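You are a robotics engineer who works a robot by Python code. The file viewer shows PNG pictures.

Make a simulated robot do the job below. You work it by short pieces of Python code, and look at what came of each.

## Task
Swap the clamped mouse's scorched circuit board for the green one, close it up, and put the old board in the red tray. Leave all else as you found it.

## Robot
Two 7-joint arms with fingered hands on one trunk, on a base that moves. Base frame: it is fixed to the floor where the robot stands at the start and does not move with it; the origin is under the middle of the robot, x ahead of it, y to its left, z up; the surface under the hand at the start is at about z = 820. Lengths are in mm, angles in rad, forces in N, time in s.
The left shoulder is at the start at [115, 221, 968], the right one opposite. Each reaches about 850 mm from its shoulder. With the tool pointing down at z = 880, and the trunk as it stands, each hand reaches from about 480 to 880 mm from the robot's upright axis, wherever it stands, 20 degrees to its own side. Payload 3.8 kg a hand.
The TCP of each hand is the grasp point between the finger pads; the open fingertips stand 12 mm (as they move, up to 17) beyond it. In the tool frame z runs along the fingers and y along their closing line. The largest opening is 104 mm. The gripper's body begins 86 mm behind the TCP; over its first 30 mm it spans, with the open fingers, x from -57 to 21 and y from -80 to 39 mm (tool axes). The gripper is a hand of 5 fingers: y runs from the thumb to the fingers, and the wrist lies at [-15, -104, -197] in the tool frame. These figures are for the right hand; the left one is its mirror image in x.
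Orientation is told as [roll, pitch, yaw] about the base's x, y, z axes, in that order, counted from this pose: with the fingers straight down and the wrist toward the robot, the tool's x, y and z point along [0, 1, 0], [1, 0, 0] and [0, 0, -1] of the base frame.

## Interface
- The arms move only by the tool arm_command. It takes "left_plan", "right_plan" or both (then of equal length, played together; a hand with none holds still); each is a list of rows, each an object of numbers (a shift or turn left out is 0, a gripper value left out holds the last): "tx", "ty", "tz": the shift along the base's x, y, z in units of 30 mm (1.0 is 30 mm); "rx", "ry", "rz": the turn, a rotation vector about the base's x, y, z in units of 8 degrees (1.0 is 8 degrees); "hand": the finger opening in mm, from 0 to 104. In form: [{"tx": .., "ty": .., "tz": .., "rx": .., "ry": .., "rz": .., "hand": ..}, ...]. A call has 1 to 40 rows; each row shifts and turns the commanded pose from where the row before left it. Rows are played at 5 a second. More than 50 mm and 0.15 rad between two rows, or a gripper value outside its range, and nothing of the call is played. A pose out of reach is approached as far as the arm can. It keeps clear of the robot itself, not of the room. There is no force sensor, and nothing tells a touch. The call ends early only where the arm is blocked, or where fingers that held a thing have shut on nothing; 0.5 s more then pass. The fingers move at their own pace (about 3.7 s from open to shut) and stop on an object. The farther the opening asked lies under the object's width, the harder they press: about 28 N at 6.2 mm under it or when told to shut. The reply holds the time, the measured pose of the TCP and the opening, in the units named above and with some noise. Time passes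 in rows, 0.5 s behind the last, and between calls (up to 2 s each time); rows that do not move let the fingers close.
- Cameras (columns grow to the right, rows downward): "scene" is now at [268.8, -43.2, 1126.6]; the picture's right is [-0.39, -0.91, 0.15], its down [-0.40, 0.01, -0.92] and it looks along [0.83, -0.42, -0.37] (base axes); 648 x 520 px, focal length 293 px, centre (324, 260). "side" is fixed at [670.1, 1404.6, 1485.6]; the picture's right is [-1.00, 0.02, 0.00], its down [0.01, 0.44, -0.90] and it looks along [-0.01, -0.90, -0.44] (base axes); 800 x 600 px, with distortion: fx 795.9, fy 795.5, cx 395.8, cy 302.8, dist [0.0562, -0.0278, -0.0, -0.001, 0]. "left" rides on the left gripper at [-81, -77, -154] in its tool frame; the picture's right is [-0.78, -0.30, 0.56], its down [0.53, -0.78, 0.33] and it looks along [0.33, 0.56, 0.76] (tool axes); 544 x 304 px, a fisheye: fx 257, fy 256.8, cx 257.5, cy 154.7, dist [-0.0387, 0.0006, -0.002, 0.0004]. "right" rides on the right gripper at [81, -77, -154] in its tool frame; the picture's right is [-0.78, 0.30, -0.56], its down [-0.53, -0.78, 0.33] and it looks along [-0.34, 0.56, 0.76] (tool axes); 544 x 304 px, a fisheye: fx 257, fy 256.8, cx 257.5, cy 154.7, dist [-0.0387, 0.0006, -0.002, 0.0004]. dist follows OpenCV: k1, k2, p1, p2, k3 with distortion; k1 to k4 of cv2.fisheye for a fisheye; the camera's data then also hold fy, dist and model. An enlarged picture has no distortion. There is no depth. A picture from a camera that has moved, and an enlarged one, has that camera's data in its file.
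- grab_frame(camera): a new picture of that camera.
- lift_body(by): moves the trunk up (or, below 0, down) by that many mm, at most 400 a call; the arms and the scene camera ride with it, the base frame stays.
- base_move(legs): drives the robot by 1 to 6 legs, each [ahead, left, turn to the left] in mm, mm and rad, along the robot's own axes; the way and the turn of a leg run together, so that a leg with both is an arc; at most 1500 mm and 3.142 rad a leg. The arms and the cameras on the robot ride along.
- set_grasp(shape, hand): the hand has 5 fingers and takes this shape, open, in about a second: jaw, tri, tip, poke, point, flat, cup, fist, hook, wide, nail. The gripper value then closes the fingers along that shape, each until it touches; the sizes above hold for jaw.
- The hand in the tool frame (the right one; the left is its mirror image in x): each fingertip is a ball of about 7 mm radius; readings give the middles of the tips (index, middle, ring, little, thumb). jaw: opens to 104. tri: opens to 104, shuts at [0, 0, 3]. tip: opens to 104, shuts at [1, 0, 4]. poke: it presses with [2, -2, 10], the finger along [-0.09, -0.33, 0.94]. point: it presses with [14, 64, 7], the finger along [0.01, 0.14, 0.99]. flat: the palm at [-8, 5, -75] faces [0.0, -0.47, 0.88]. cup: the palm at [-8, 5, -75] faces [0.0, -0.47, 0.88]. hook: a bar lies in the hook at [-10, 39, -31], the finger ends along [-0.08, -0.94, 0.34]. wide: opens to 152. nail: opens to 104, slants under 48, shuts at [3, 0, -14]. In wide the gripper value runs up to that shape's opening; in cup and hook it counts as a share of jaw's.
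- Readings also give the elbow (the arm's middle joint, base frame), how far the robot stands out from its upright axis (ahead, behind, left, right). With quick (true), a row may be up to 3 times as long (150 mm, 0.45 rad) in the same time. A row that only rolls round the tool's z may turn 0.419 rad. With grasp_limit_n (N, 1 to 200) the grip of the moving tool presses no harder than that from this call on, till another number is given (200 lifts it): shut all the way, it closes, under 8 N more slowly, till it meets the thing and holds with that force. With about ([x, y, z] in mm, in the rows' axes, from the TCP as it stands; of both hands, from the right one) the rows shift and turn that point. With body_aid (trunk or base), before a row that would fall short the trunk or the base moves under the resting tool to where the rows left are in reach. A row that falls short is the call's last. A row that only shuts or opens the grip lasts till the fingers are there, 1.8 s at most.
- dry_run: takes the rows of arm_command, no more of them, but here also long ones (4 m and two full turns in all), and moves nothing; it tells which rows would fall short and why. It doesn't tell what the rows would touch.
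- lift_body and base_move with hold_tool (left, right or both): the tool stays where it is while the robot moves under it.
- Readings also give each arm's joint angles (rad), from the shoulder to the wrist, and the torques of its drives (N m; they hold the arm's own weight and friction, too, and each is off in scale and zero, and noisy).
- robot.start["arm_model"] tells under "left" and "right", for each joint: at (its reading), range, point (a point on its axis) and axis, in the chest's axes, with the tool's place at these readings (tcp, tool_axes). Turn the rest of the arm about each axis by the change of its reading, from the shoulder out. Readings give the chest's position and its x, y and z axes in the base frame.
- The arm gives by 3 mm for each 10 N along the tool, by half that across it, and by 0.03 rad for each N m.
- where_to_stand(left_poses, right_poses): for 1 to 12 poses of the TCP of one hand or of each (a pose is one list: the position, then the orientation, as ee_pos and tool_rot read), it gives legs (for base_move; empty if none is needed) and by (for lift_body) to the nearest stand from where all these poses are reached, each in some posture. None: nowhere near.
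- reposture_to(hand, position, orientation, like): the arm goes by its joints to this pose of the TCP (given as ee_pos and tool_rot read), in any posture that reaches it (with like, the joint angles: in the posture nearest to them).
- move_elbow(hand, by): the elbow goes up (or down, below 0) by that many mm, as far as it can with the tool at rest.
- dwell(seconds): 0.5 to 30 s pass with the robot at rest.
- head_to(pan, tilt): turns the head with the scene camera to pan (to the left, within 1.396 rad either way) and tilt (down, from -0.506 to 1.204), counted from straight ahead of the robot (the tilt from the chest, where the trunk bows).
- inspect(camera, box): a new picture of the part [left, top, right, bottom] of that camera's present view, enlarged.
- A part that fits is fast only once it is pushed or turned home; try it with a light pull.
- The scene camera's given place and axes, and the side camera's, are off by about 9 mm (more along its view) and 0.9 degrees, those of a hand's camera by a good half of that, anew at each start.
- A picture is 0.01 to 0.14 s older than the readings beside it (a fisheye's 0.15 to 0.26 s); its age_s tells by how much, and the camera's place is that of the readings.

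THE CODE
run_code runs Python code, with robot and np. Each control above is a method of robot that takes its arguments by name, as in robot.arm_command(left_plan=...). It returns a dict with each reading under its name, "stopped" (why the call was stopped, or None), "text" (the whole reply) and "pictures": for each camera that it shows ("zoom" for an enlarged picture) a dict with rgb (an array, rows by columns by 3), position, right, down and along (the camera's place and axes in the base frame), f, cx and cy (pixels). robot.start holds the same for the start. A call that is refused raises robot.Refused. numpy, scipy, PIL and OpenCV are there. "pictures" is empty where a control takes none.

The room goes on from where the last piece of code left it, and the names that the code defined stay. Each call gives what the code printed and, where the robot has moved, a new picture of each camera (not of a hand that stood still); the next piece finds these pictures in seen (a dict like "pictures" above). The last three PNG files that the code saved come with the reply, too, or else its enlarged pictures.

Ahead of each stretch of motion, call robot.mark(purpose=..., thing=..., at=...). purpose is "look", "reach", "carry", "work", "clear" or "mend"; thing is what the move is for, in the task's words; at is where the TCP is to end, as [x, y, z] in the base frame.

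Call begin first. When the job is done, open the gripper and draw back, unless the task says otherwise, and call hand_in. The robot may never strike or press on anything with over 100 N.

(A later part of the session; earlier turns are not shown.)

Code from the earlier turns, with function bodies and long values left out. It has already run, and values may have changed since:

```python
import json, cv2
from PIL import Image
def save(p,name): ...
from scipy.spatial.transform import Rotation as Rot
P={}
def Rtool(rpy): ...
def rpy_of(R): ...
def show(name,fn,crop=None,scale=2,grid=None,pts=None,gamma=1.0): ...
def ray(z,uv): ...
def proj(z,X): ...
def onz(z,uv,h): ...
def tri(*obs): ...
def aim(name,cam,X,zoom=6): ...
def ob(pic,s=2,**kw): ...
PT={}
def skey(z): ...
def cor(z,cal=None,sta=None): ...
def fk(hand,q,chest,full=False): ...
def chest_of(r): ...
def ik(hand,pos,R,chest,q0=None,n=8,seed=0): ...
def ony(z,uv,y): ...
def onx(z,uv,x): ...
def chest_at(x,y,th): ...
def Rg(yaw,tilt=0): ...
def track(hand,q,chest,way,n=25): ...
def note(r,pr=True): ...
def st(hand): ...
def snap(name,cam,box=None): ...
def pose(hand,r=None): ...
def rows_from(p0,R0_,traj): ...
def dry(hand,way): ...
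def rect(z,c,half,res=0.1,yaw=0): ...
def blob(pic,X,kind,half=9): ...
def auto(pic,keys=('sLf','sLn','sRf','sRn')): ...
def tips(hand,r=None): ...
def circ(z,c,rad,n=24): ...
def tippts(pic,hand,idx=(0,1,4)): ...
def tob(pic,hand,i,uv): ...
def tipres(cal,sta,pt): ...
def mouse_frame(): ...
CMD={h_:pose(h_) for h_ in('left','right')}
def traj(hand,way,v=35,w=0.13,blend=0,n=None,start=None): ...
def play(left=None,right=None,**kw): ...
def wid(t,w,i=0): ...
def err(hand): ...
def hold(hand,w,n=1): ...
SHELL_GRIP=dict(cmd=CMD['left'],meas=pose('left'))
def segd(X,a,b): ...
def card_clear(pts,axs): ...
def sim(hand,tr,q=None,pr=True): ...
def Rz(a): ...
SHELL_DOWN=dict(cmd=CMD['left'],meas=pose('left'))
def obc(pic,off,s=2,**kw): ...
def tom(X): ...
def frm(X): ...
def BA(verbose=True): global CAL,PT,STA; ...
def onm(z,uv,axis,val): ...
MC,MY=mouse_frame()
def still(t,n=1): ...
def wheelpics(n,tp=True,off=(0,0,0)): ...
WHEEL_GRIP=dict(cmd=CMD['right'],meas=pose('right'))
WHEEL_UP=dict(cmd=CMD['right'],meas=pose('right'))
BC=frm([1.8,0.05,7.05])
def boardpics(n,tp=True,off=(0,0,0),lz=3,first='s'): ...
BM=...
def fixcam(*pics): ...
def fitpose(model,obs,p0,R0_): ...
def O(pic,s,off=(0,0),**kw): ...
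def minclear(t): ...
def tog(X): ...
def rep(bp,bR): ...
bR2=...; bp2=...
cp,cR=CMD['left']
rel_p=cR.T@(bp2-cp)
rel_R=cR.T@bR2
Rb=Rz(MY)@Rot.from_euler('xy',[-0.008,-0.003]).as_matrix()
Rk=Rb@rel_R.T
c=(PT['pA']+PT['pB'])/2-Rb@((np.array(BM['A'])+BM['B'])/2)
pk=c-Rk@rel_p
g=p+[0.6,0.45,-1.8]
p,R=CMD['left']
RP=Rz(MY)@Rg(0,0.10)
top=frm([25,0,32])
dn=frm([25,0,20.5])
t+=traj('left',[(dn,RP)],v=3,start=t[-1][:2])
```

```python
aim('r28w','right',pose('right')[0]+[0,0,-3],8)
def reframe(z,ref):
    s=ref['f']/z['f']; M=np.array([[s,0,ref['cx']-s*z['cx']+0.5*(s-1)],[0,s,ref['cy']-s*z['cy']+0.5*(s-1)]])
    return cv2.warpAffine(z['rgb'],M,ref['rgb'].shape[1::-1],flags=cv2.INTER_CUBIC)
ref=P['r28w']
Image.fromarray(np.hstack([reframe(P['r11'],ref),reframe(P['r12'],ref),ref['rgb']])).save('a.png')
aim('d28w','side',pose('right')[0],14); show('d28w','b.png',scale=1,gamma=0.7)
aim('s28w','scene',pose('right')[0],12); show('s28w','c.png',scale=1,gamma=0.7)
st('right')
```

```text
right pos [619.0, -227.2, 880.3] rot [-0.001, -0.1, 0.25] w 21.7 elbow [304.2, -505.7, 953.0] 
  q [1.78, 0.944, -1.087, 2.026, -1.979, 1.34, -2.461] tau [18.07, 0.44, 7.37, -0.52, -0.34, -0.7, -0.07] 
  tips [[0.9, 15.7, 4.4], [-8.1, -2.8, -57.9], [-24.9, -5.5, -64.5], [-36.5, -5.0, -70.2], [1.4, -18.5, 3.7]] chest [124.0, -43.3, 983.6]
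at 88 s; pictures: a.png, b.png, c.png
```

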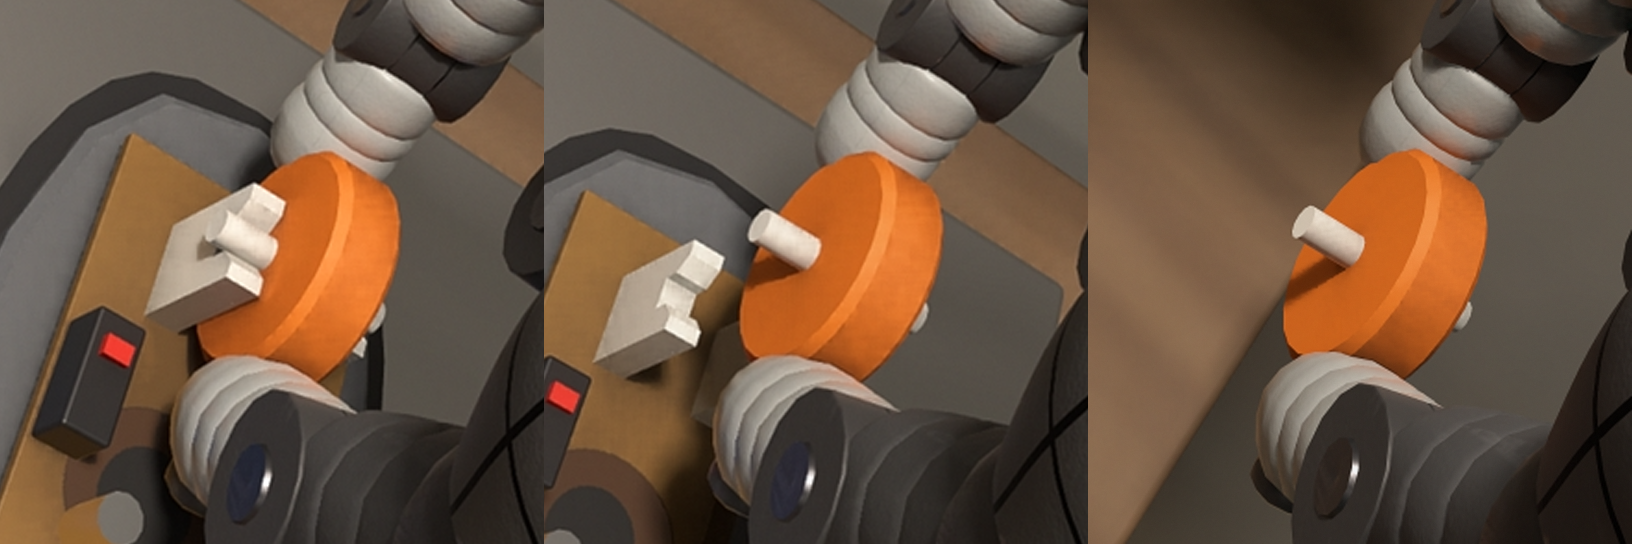

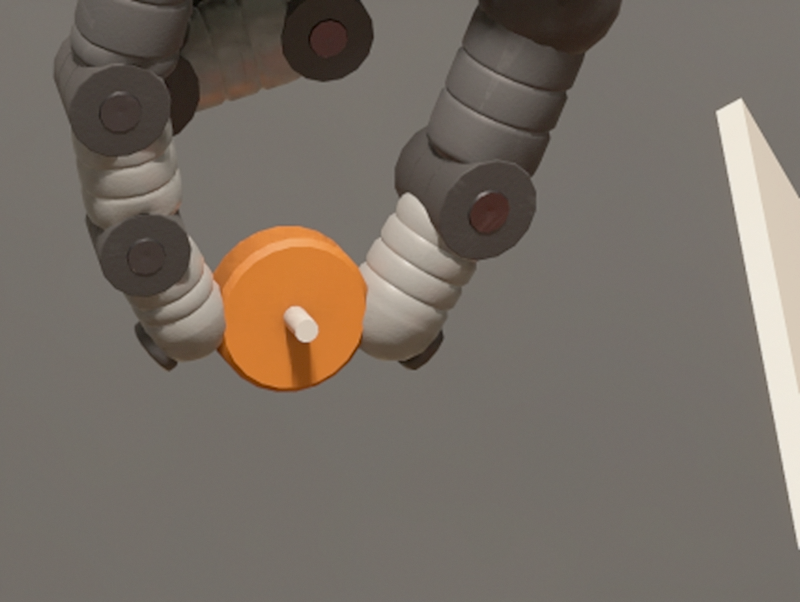

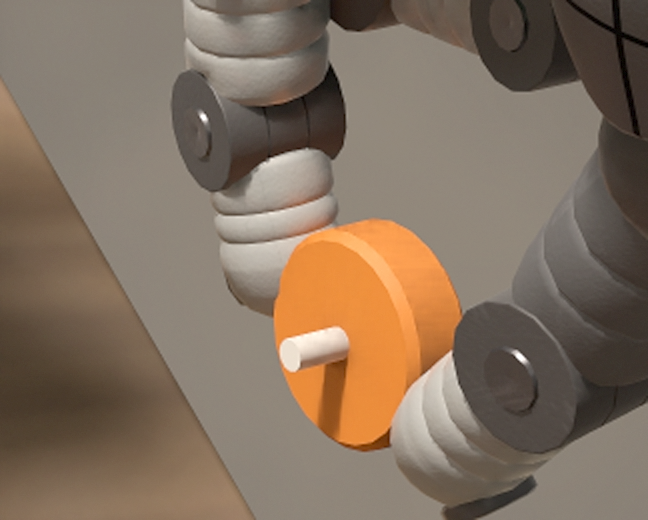

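```python
p,R=CMD['left']
tl=traj('left',[(p+[-4,2,30],R),([730,-60,915],Rg(0)),([668,55,905],Rg(-0.05))],v=[18,35,35],blend=0.6); sim('left',tl); assert minclear(tl)>28
wp,wR=WHEEL_UP['cmd']
tr=traj('right',[([775,-195,902],wR),(wp+[-1,0,8],wR),(wp+[-1,0,-2],wR)],v=[35,30,8],blend=0.6); sim('right',tr)
robot.mark(purpose='carry',thing='scroll wheel',at=WHEEL_GRIP['cmd'][0].tolist())
r=play(left=tl,right=hold('right',None,5)+still(tr))
wheelpics('29',False,off=np.array([0,0,12.]))
```

```text
left 11 rows; err 0.0 card clearance min 43 end 63 elbow [ 395.  355. 1062.] q [ 2.43  0.87 -1.75  1.88  1.35 -1.35  1.1 ]
right 11 rows; err 0.0 card clearance min 376 end 376 elbow [ 427. -303.  989.] q [ 1.98  0.11 -1.23  0.83 -2.18  1.21 -2.56]
["left joints allow a turn about the tool's z of: [2.443, -2.094]", "right joints allow a turn about the tool's z of: [0.698, -0.349]"]
left pos [667.8, 53.7, 905.7] rot [-0.001, 0.002, -0.047] w 72.1 elbow [399.0, 353.7, 1055.0] 
  q [2.389, 0.867, -1.695, 1.881, 1.337, -1.379, 1.098] tau [9.68, -0.55, 10.51, -1.13, -0.37, 0.14, -0.03] 
  tips [[-8.6, 41.0, 4.1], [8.4, 42.2, 4.0], [24.4, -6.8, -55.2], [35.2, -7.9, -61.2], [0.4, -43.5, 3.2]] chest [125.3, -43.6, 982.9]
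  err [-0.2 -1.3  0.7] [-0.9  2.   3. ]
right pos [831.5, -132.1, 887.2] rot [0.0, -0.1, 0.028] w 21.7 elbow [428.9, -302.9, 987.8] 
  q [1.99, 0.112, -1.234, 0.831, -2.173, 1.211, -2.566] tau [25.11, -0.08, 5.09, 1.26, -0.33, -0.93, -0.04] 
  tips [[0.9, 15.7, 4.4], [-8.1, -2.8, -57.9], [-24.9, -5.5, -64.5], [-36.5, -5.0, -70.2], [0.5, -18.7, 3.3]] chest [125.3, -43.6, 982.9]
  err [0.99 1.36 0.88] [0.  0.  2.6]
s29 [('sLf', [-0.29, 0.09]), ('sRf', [-0.12, 0.12])]
r29 [('sLf', [1.22, -0.15]), ('sRf', [1.42, 0.43])]
at 91 s; pictures: scene, right, left, side, a.png, b.png, c.png
```

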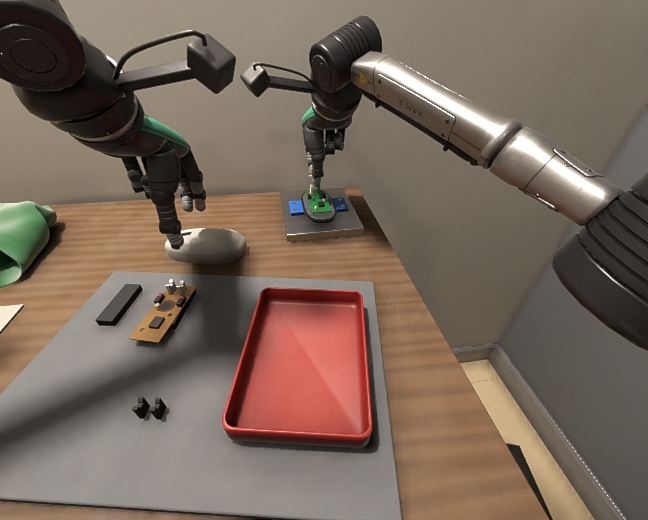

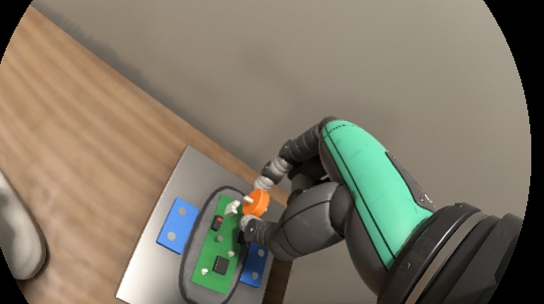

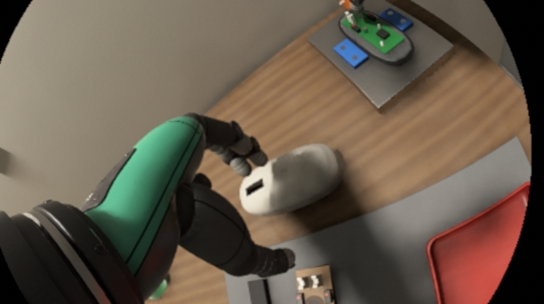

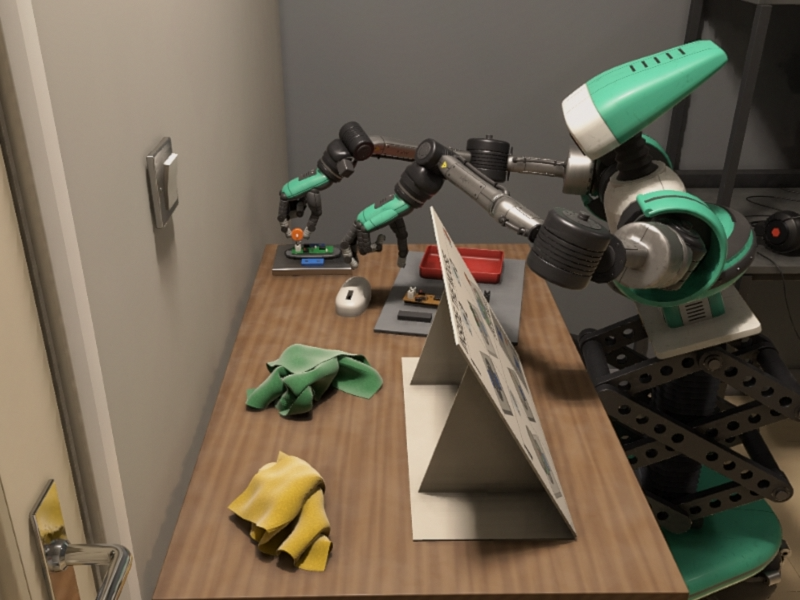

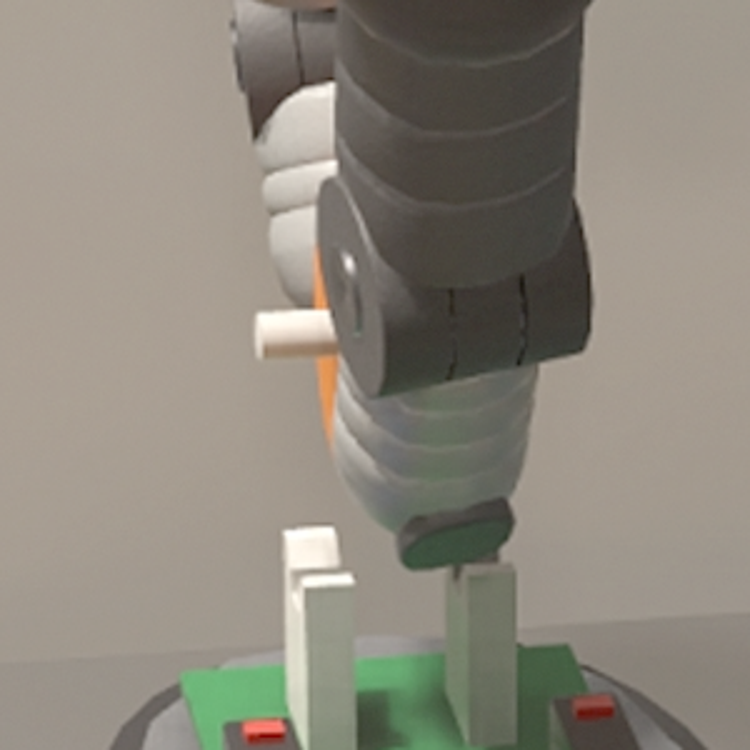

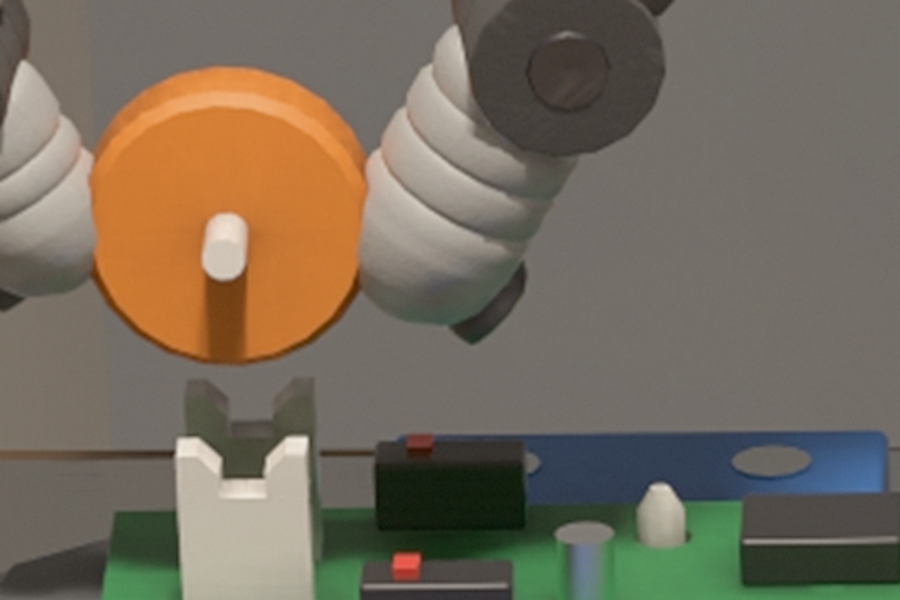

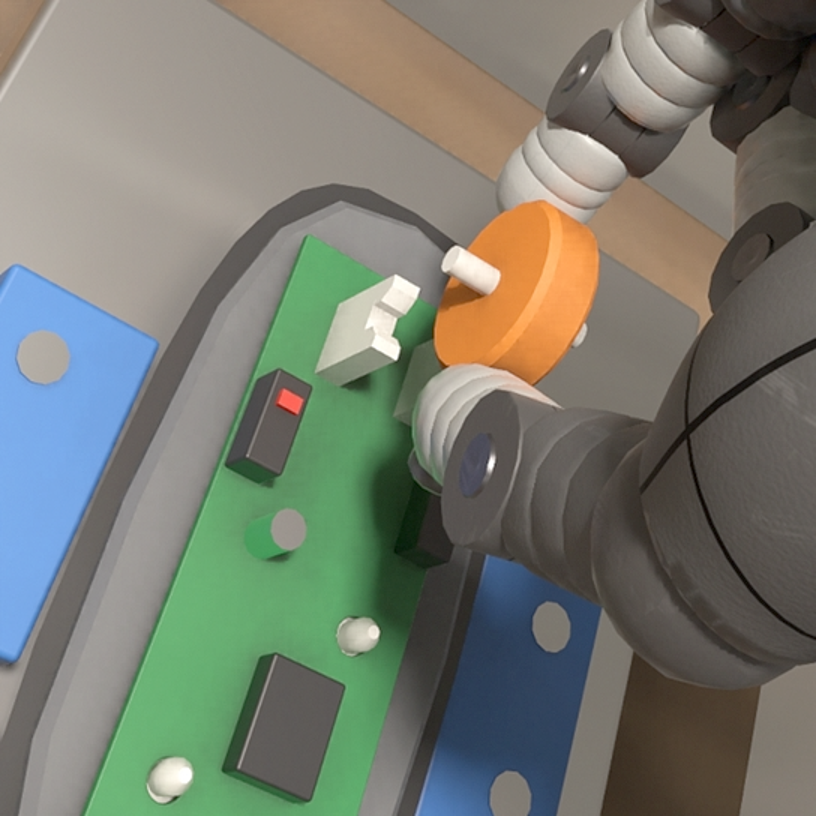

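```python
def redpos(pic,X,half=4):
    z=cor(pic); u=proj(z,X); s=z['f']/np.linalg.norm(X-z['position']); h_=int(half*s)
    x0,y0=int(u[0])-h_,int(u[1])-h_; a=z['rgb'][y0:y0+2*h_,x0:x0+2*h_].astype(float)
    m=(a[...,0]>2.2*a[...,1])&(a[...,2]>0.55*a[...,1])&(a[...,0]>35); ys,xs=np.nonzero(m)
    return np.array([x0+xs.mean()+.5,y0+ys.mean()+.5])
for n in ['d7','d9','d10','d11','d12','d13','d14','d15','d16','d26','d27','d29']:
    print(n,onm(cor(n),redpos(n,PT['oredL']),1,13.7))
fixcam('s29')
ax=tri((cor('d29'),np.array((224,262))/2+(175,150)),(cor('s29'),np.array((259,337))/2.5+(174,100))); print('axle end',tom(ax[0]),ax[1])
fa=tri((cor('d29'),np.array((308,451))/2+(175,150)),(cor('s29'),np.array((304,589))/2.5+(174,100))); print('fork rear top outer',tom(fa[0]),fa[1])
print('slot',onm(cor('d29'),np.array((243,498))/2+(175,150),1,tom(fa[0])[1]))
for uv in [(304,589),(355,586),(466,576),(515,573)]: print(onm(cor('s29'),np.array(uv)/2.5+(174,100),0,tom(fa[0])[0]))
fixcam('s10')
ax=tri((cor('d10'),np.array((224,365))/2+(175,150)),(cor('s10'),np.array((287,449))/2.5+(174,100))); print('axle end before',tom(ax[0]),ax[1])
fa=tri((cor('d10'),np.array((290,330))/2+(175,150)),(cor('s10'),np.array((312,450))/2.5+(174,100))); print('fork before',tom(fa[0]),fa[1])
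```

```text
d7 [16.9  13.7  13.98]
d9 [16.93 13.7  14.03]
d10 [16.95 13.7  13.88]
d11 [17.23 13.7  13.84]
d12 [17.18 13.7  13.98]
d13 [17.11 13.7  13.95]
d14 [17.23 13.7  13.99]
d15 [16.31 13.7  14.67]
d16 [16.44 13.7  13.71]
d26 [16.92 13.7  13.69]
d27 [16.93 13.7  13.7 ]
d29 [16.47 13.7  13.79]
axle end [30.83 12.17 41.42] [0.14 0.14]
fork rear top outer [24.6   9.65 22.71] [0.19 0.19]
slot [30.39  9.65 18.65]
[24.6   9.7  22.51]
[24.6   5.49 22.47]
[24.6  -3.72 22.7 ]
[24.6  -7.8  22.67]
axle end before [30.83 10.35 20.33] [0.06 0.06]
fork before [25.17  9.01 22.82] [0.04 0.04]
at 91 s; pictures: none, as the robot has not moved
```

```python
p,R=CMD['right']; d=Rz(MY)@np.array([-0.5,-1.1,-7.5])
r=play(right=still(traj('right',[(p+[d[0],d[1],-3],R),(p+d,R)],v=3)))
wheelpics('30',False,off=np.array([0,0,7.]))
def tmatch(a,b,uv,hw=12,search=120):
    za,zb=P[a],P[b]; ima=reframe(za,zb) if False else za['rgb']; x,y=int(round(uv[0])),int(round(uv[1]))
    T=ima[y-hw:y+hw,x-hw:x+hw]; res=cv2.matchTemplate(zb['rgb'],T,cv2.TM_CCOEFF_NORMED); _,mx,_,loc=cv2.minMaxLoc(res)
    return np.array(loc)+hw+np.array(uv)-(x,y),mx
print(tmatch('d29','d30',np.array((224,262))/2+(175,150),20),tmatch('s29','s30',np.array((259,337))/2.5+(174,100),18))
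fixcam('s30')
ax=tri((cor('d30'),tmatch('d29','d30',np.array((224,262))/2+(175,150),20)[0]),(cor('s30'),tmatch('s29','s30',np.array((259,337))/2.5+(174,100),18)[0])); print('axle end',tom(ax[0]),ax[1])
```

```text
["right joints allow a turn about the tool's z of: [0.698, -0.349]"]
right pos [830.7, -133.4, 878.7] rot [0.0, -0.1, 0.028] w 21.7 elbow [426.9, -306.7, 987.4] 
  q [1.974, 0.126, -1.241, 0.855, -2.178, 1.203, -2.553] tau [26.31, 0.05, 5.35, 1.32, -0.31, -0.86, -0.12] 
  tips [[0.9, 15.7, 4.4], [-8.1, -2.8, -57.9], [-24.9, -5.5, -64.5], [-36.5, -5.0, -70.2], [0.5, -18.7, 3.3]] chest [125.4, -43.6, 982.9]
  err [ 0.67  1.18 -0.12] [0.  0.  2.6]
s30 [('sLf', [-0.3, -0.06]), ('sLn', [-0.27, -0.03]), ('sRf', [-0.17, 0.03])]
r30 [('sLf', [1.92, -0.34])]
(array([293., 300.]), 0.9961712956428528) (array([284.6, 247.8]), 0.9880155920982361)
axle end [30.28 11.   33.11] [0.14 0.14]
at 92 s; pictures: scene, right, side, a.png, b.png, c.png
```

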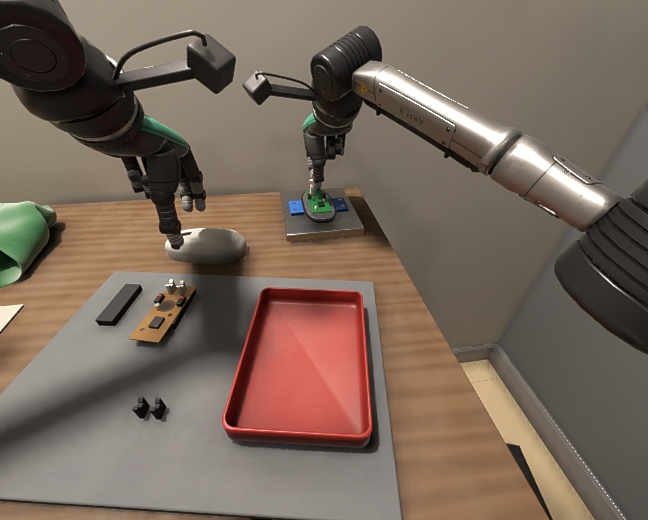

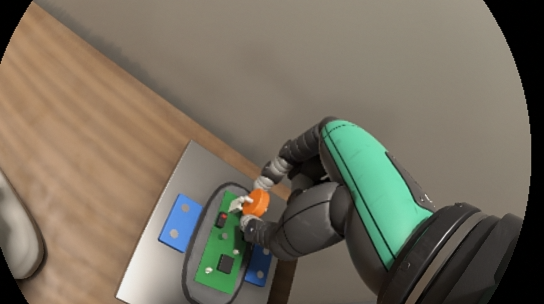

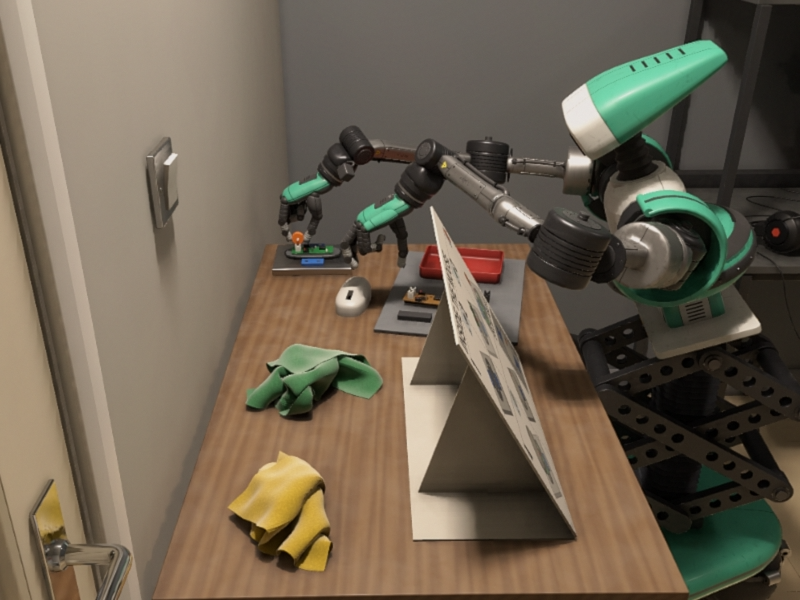

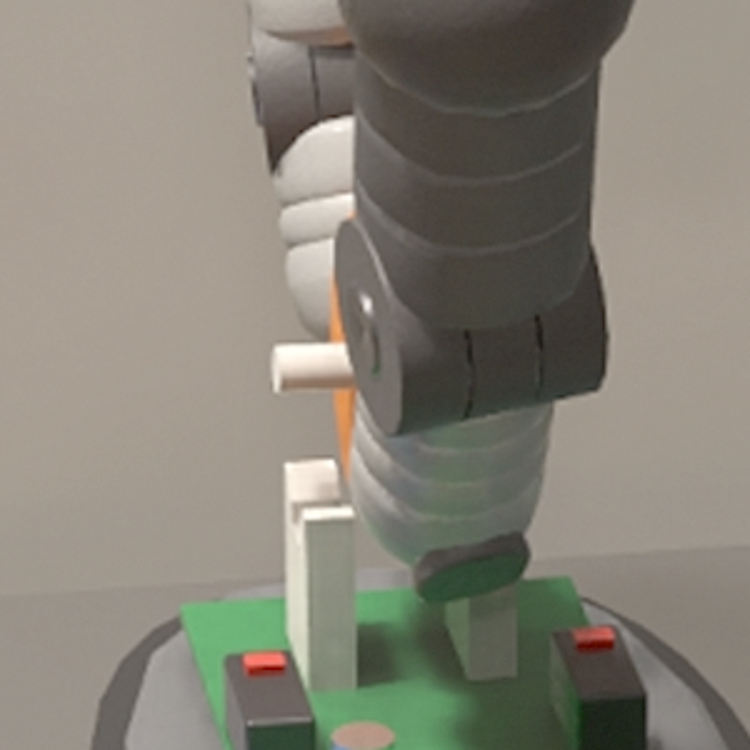

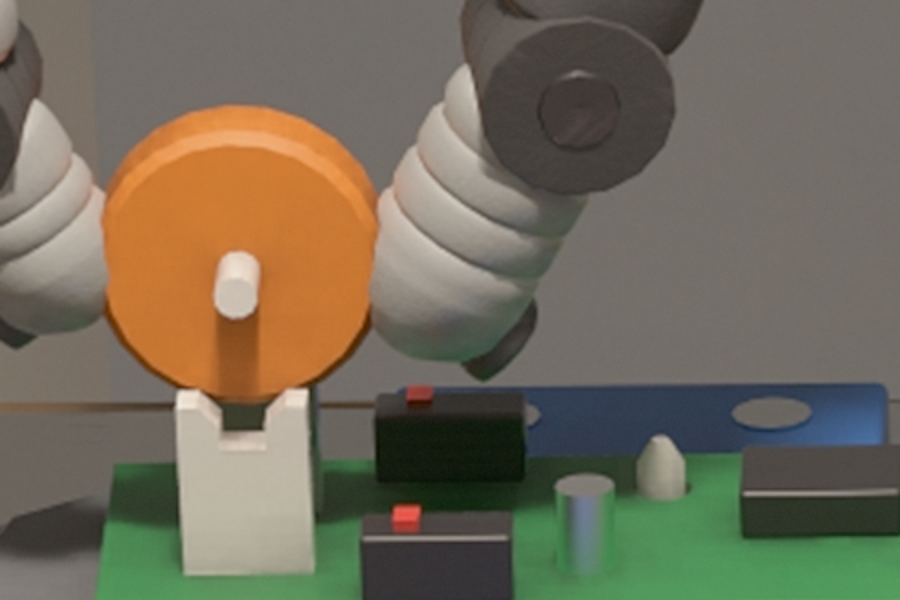

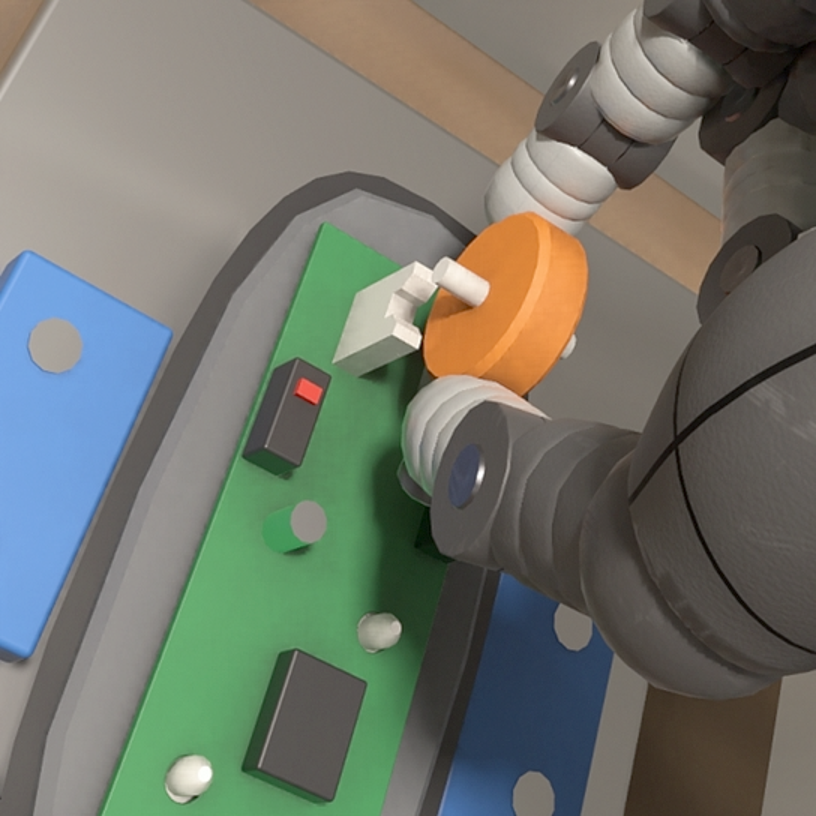

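```python
p,R=CMD['right']
robot.mark(purpose='work',thing='scroll wheel',at=(p+[0.3,-0.9,-14.3]).tolist())
r=play(right=still(traj('right',[(p+[0,0,-7],R),(p+[0.3,-0.9,-11.5],R),(p+[0.3,-0.9,-14.3],R)],v=2.5)))
wheelpics('31',False)
fixcam('s31')
a1=tmatch('d10','d31',np.array((224,365))/2+(175,150),13); a2=tmatch('s10','s31',np.array((287,449))/2.5+(174,100),12)
ax=tri((cor('d31'),a1[0]),(cor('s31'),a2[0])); print(a1,a2,'axle end',tom(ax[0]),ax[1]); print(onm(cor('d31'),redpos('d31',PT['oredL']),1,13.7))
```

```text
["right joints allow a turn about the tool's z of: [0.698, -0.349]"]
right pos [831.1, -135.0, 866.8] rot [0.0, -0.101, 0.028] w 21.5 elbow [429.8, -310.8, 977.6] 
  q [1.953, 0.138, -1.251, 0.874, -2.189, 1.187, -2.538] tau [24.67, 0.01, 4.85, 0.93, -0.21, -0.55, -0.07] 
  tips [[0.9, 15.7, 4.4], [-8.1, -2.8, -57.9], [-24.9, -5.5, -64.5], [-36.5, -5.0, -70.2], [-0.2, -17.9, 2.1]] chest [125.2, -43.6, 982.9]
  err [0.77 0.48 2.28] [ 0.  -1.   2.6]
s31 [('sLf', [-0.21, -0.07]), ('sLn', [-0.21, -0.07]), ('sRf', [-0.06, -0.04]), ('sRn', [0.06, -0.12])]
r31 [('sLf', [0.41, 0.24])]
(array([289. , 331.5]), 0.9155691862106323) (array([288.8, 279.6]), 0.9579468965530396) axle end [30.47 10.34 20.47] [0.02 0.02]
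[16.76 13.7  13.98]
at 94 s; pictures: scene, right, side, a.png, b.png, c.png
```

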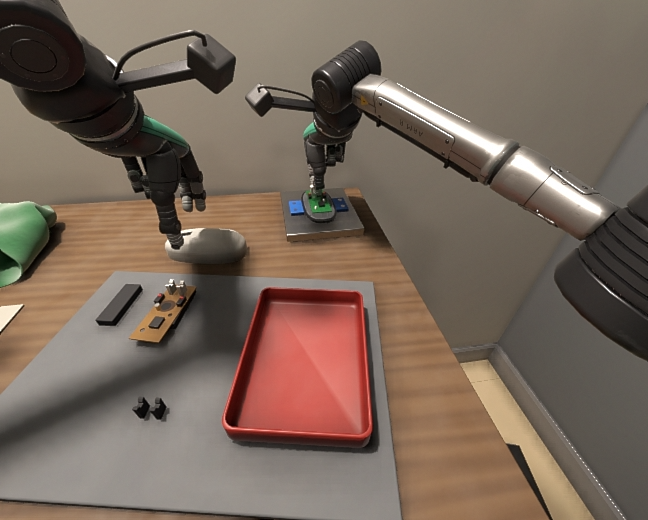

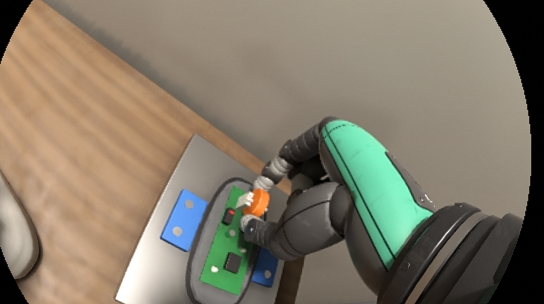

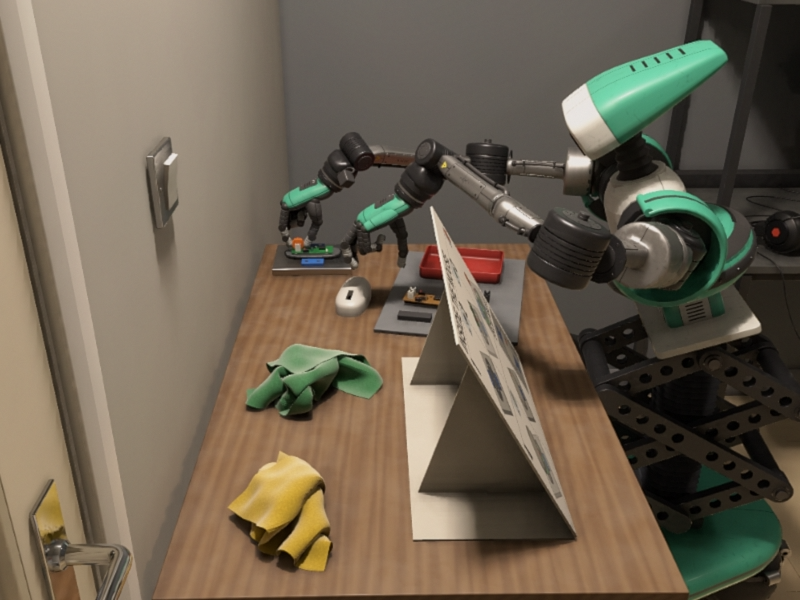

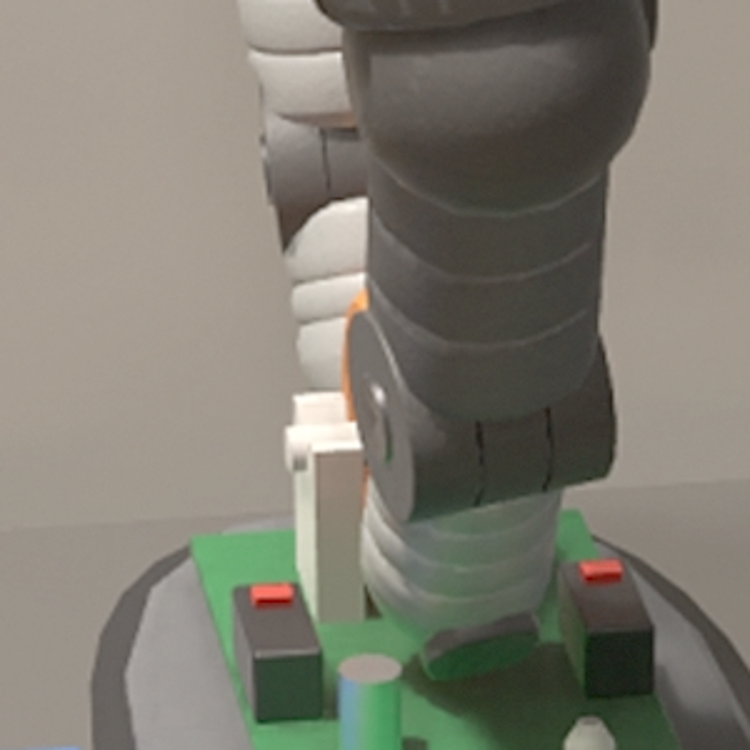

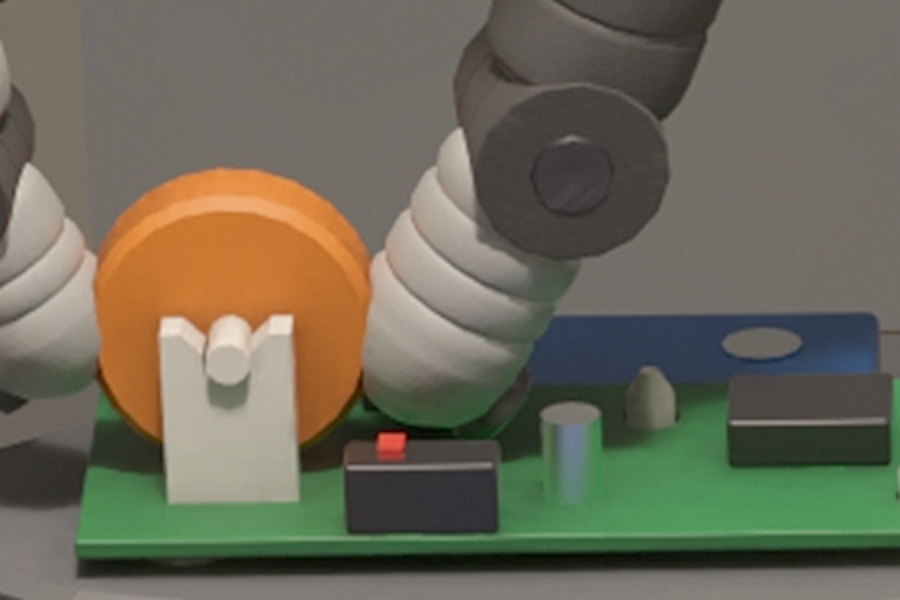

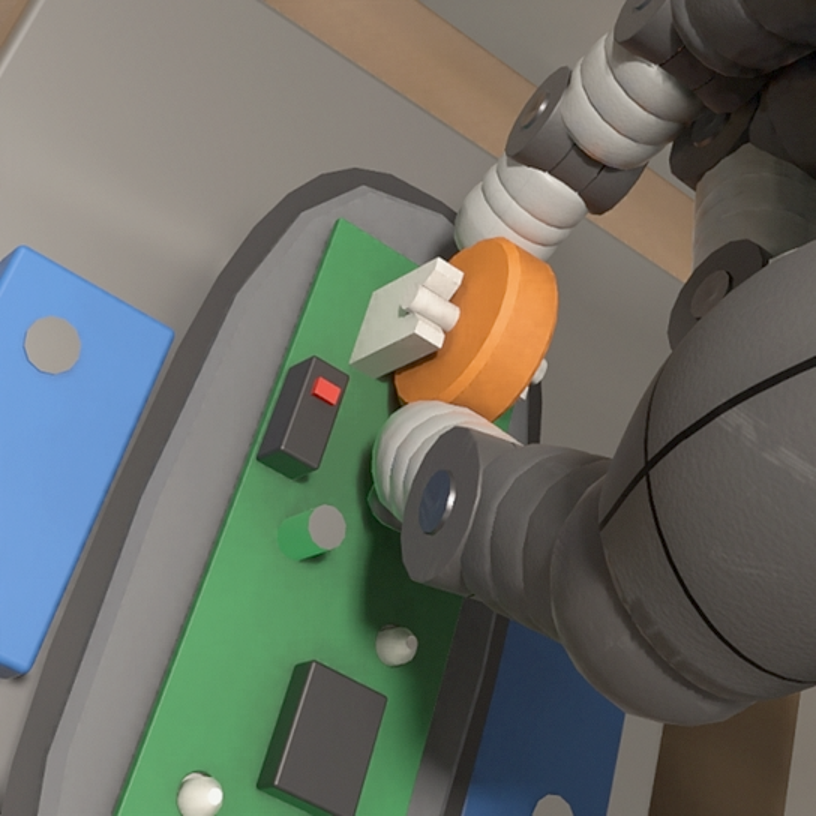

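```python
aim('d31s','side',np.array([712,50,840.])); aim('s31s','scene',np.array([712,50,840.]),4.5)
print(tmatch('d6','d31s',(150+258/1.5,100+310/1.5),40), (150+258/1.5,100+310/1.5))
p,R=CMD['right']; g=p+[0,0,1.5]
tr=[[g,R,None],[g,R,32],[g,R,None]]+traj('right',[(g+[0,0,30],R),([775,-195,905],R),([620,-228,890],Rz(0.25)@Rg(0,0.1))],v=[14,35,35],blend=0.6,start=(g,R))
sp,sR=SHELL_DOWN['cmd']
tl=traj('left',[(sp+[0,0,48],sR),(sp+[0,0,20],sR),(sp+[0,0,-0.3],sR)],v=[30,20,10],blend=0.5); sim('left',tl); assert minclear(tl)>25
robot.mark(purpose='clear',thing='scroll wheel',at=[620,-228,890])
r=play(right=tr)
aim('s32','scene',MC+[0,0,10],9); auto('s32'); aim('d32','side',MC+[0,0,10],9); aim('r32','right',MC+[0,0,10],6); auto('r32')
show('s32','a.png',gamma=0.7,scale=1.3)
robot.mark(purpose='reach',thing='mouse shell',at=sp.tolist())
r=play(left=still(tl))
X=np.array([712,50,840.])
aim('l33','left',X,2.6); aim('s33','scene',X,4.5); aim('d33','side',X)
show('s33','b.png',scale=1.5); show('d33','c.png',crop=(150,100,650,500),scale=1.5)
```

```text
(array([323.  , 311.67]), 0.8178411722183228) (322.0, 306.66666666666663)
left 9 rows; err 0.0 card clearance min 39 end 39 elbow [ 435.  303. 1051.] q [ 2.32  0.66 -1.85  1.74  1.13 -1.37  0.93]
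["right joints allow a turn about the tool's z of: [5.585, -0.349]"]
right pos [619.8, -227.2, 890.7] rot [0.0, -0.102, 0.245] w 33.5 elbow [305.9, -505.6, 952.2] 
  q [1.794, 0.937, -1.07, 2.019, -1.963, 1.367, -2.466] tau [18.14, -0.02, 6.96, -0.53, -0.29, -0.71, -0.1] 
  tips [[0.3, 23.5, 3.6], [-9.0, -3.6, -46.3], [-25.3, -7.4, -55.2], [-37.1, -8.3, -62.2], [0.1, -24.2, 3.3]] chest [125.2, -43.0, 984.5]
  err [-0.2  0.8  0.7] [ 0.5 -1.9 -5. ]
s32 [('sLf', [-0.25, -0.02]), ('sLn', [-0.24, -0.03]), ('sRf', [-0.21, 0.01]), ('sRn', [-0.22, 0.04])]
r32 []
["left joints allow a turn about the tool's z of: [2.094, -1.92]"]
left pos [712.4, 49.5, 838.0] rot [0.349, 0.004, -0.196] w 72.1 elbow [435.9, 304.4, 1053.8] 
  q [2.335, 0.653, -1.873, 1.738, 1.141, -1.354, 0.937] tau [10.57, 0.5, 11.27, -1.19, -0.47, -0.04, 0.0] 
  tips [[-8.6, 41.0, 4.1], [8.4, 42.2, 4.0], [24.4, -6.8, -55.2], [35.2, -7.9, -61.2], [0.4, -43.5, 3.2]] chest [125.1, -42.9, 984.9]
  err [ 0.4  -0.5  -1.28] [-0.2  4.1 -0.9]
at 101 s; pictures: scene, right, left, side, a.png, b.png, c.png
```

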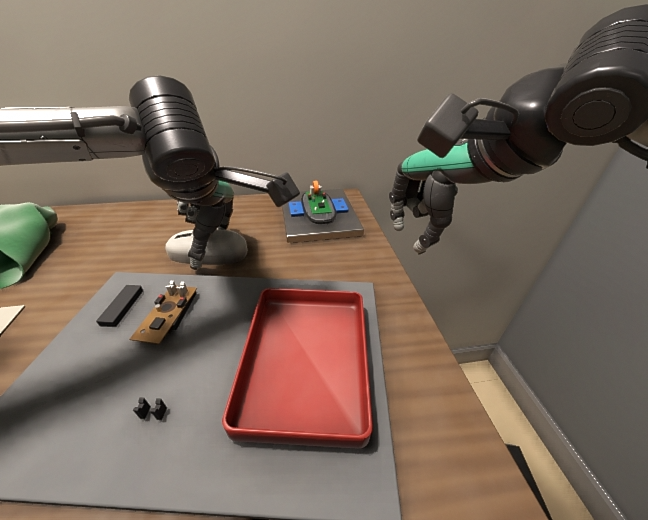

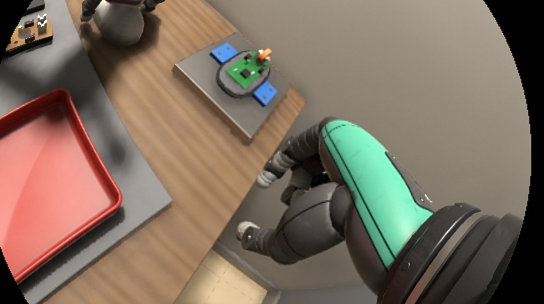

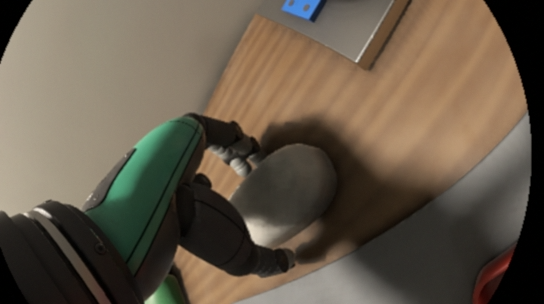

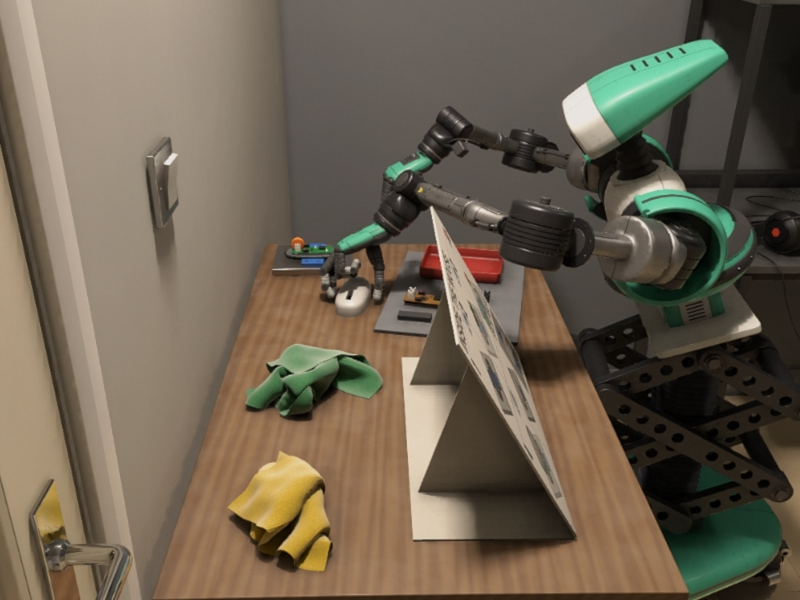

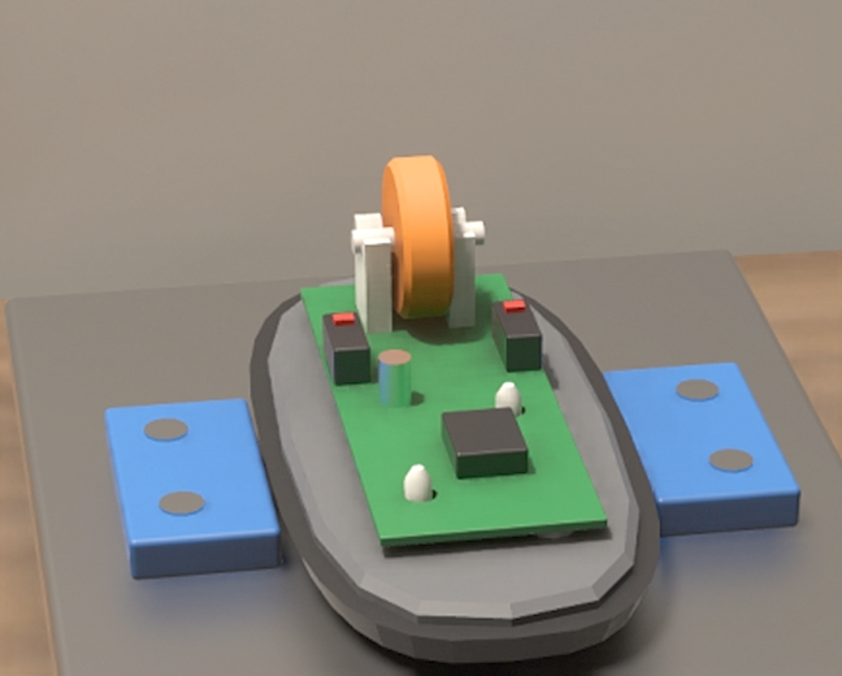

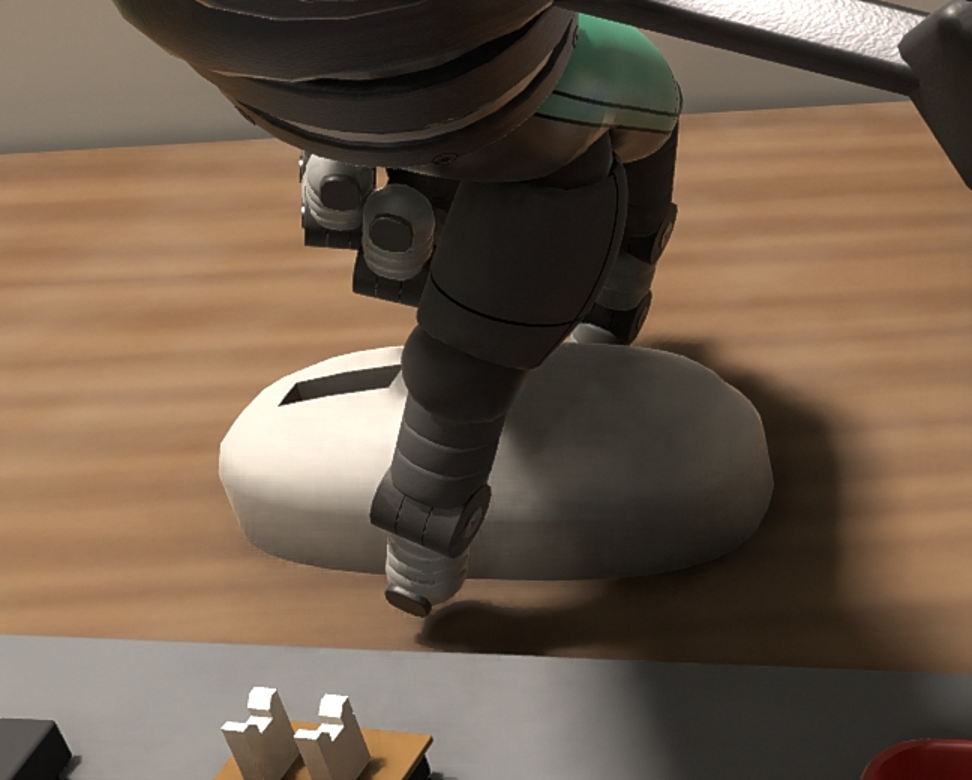

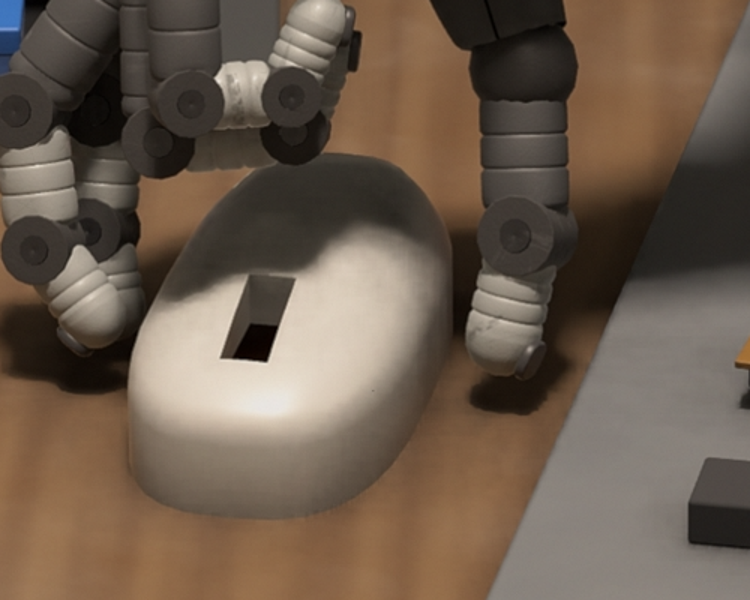

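```python
p,R=CMD['left']; g=p+[0,0,-0.7]
r=play(left=[[g,R,None],[g,R,44]],grasp_limit_n=22)
gp,gR=SHELL_GRIP['cmd']; up=gp+[0,0,44]
for via,ang in [([745,-75,908],0.95),([745,-95,912],1.2),([750,-115,915],1.3),([740,-115,920],1.3)]:
    t=traj('left',[(g+[0,0,35],R),(via,Rz(ang)@gR),(up,gR),(gp+[0,0,20],gR)],v=[18,35,35,10],blend=0.7); sim('left',t)
```

```text
["left joints allow a turn about the tool's z of: [2.094, -1.92]"]
left pos [712.7, 49.4, 837.5] rot [0.349, 0.004, -0.196] w 48.2 elbow [435.9, 304.4, 1053.8] 
  q [2.334, 0.653, -1.873, 1.737, 1.14, -1.354, 0.937] tau [11.1, 0.48, 10.88, -1.09, -0.54, -0.08, 0.06] 
  tips [[-9.6, 32.1, 3.9], [8.5, 32.7, 3.9], [25.2, -7.1, -60.3], [36.0, -6.3, -66.2], [0.3, -35.1, 2.8]] chest [125.1, -42.9, 984.9]
  err [ 0.7  -0.6  -1.08] [-0.2  4.1 -0.9]
left 18 rows; err 0.0 card clearance min 22 end 65 elbow [ 476.  153. 1008.] q [ 2.06  0.14 -1.41  0.72  1.82 -1.11 -1.01]
left 20 rows; err 0.0 card clearance min 31 end 66 elbow [ 476.  152. 1007.] q [ 2.05  0.14 -1.39  0.72  1.8  -1.12 -1.01]
left 22 rows; err 0.0 card clearance min 39 end 66 elbow [ 476.  152. 1006.] q [ 2.05  0.14 -1.38  0.72  1.79 -1.12 -1.01]
left 22 rows; err 0.0 card clearance min 37 end 66 elbow [ 476.  152. 1006.] q [ 2.05  0.14 -1.38  0.72  1.79 -1.12 -1.01]
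at 102 s; pictures: scene, left, side
```

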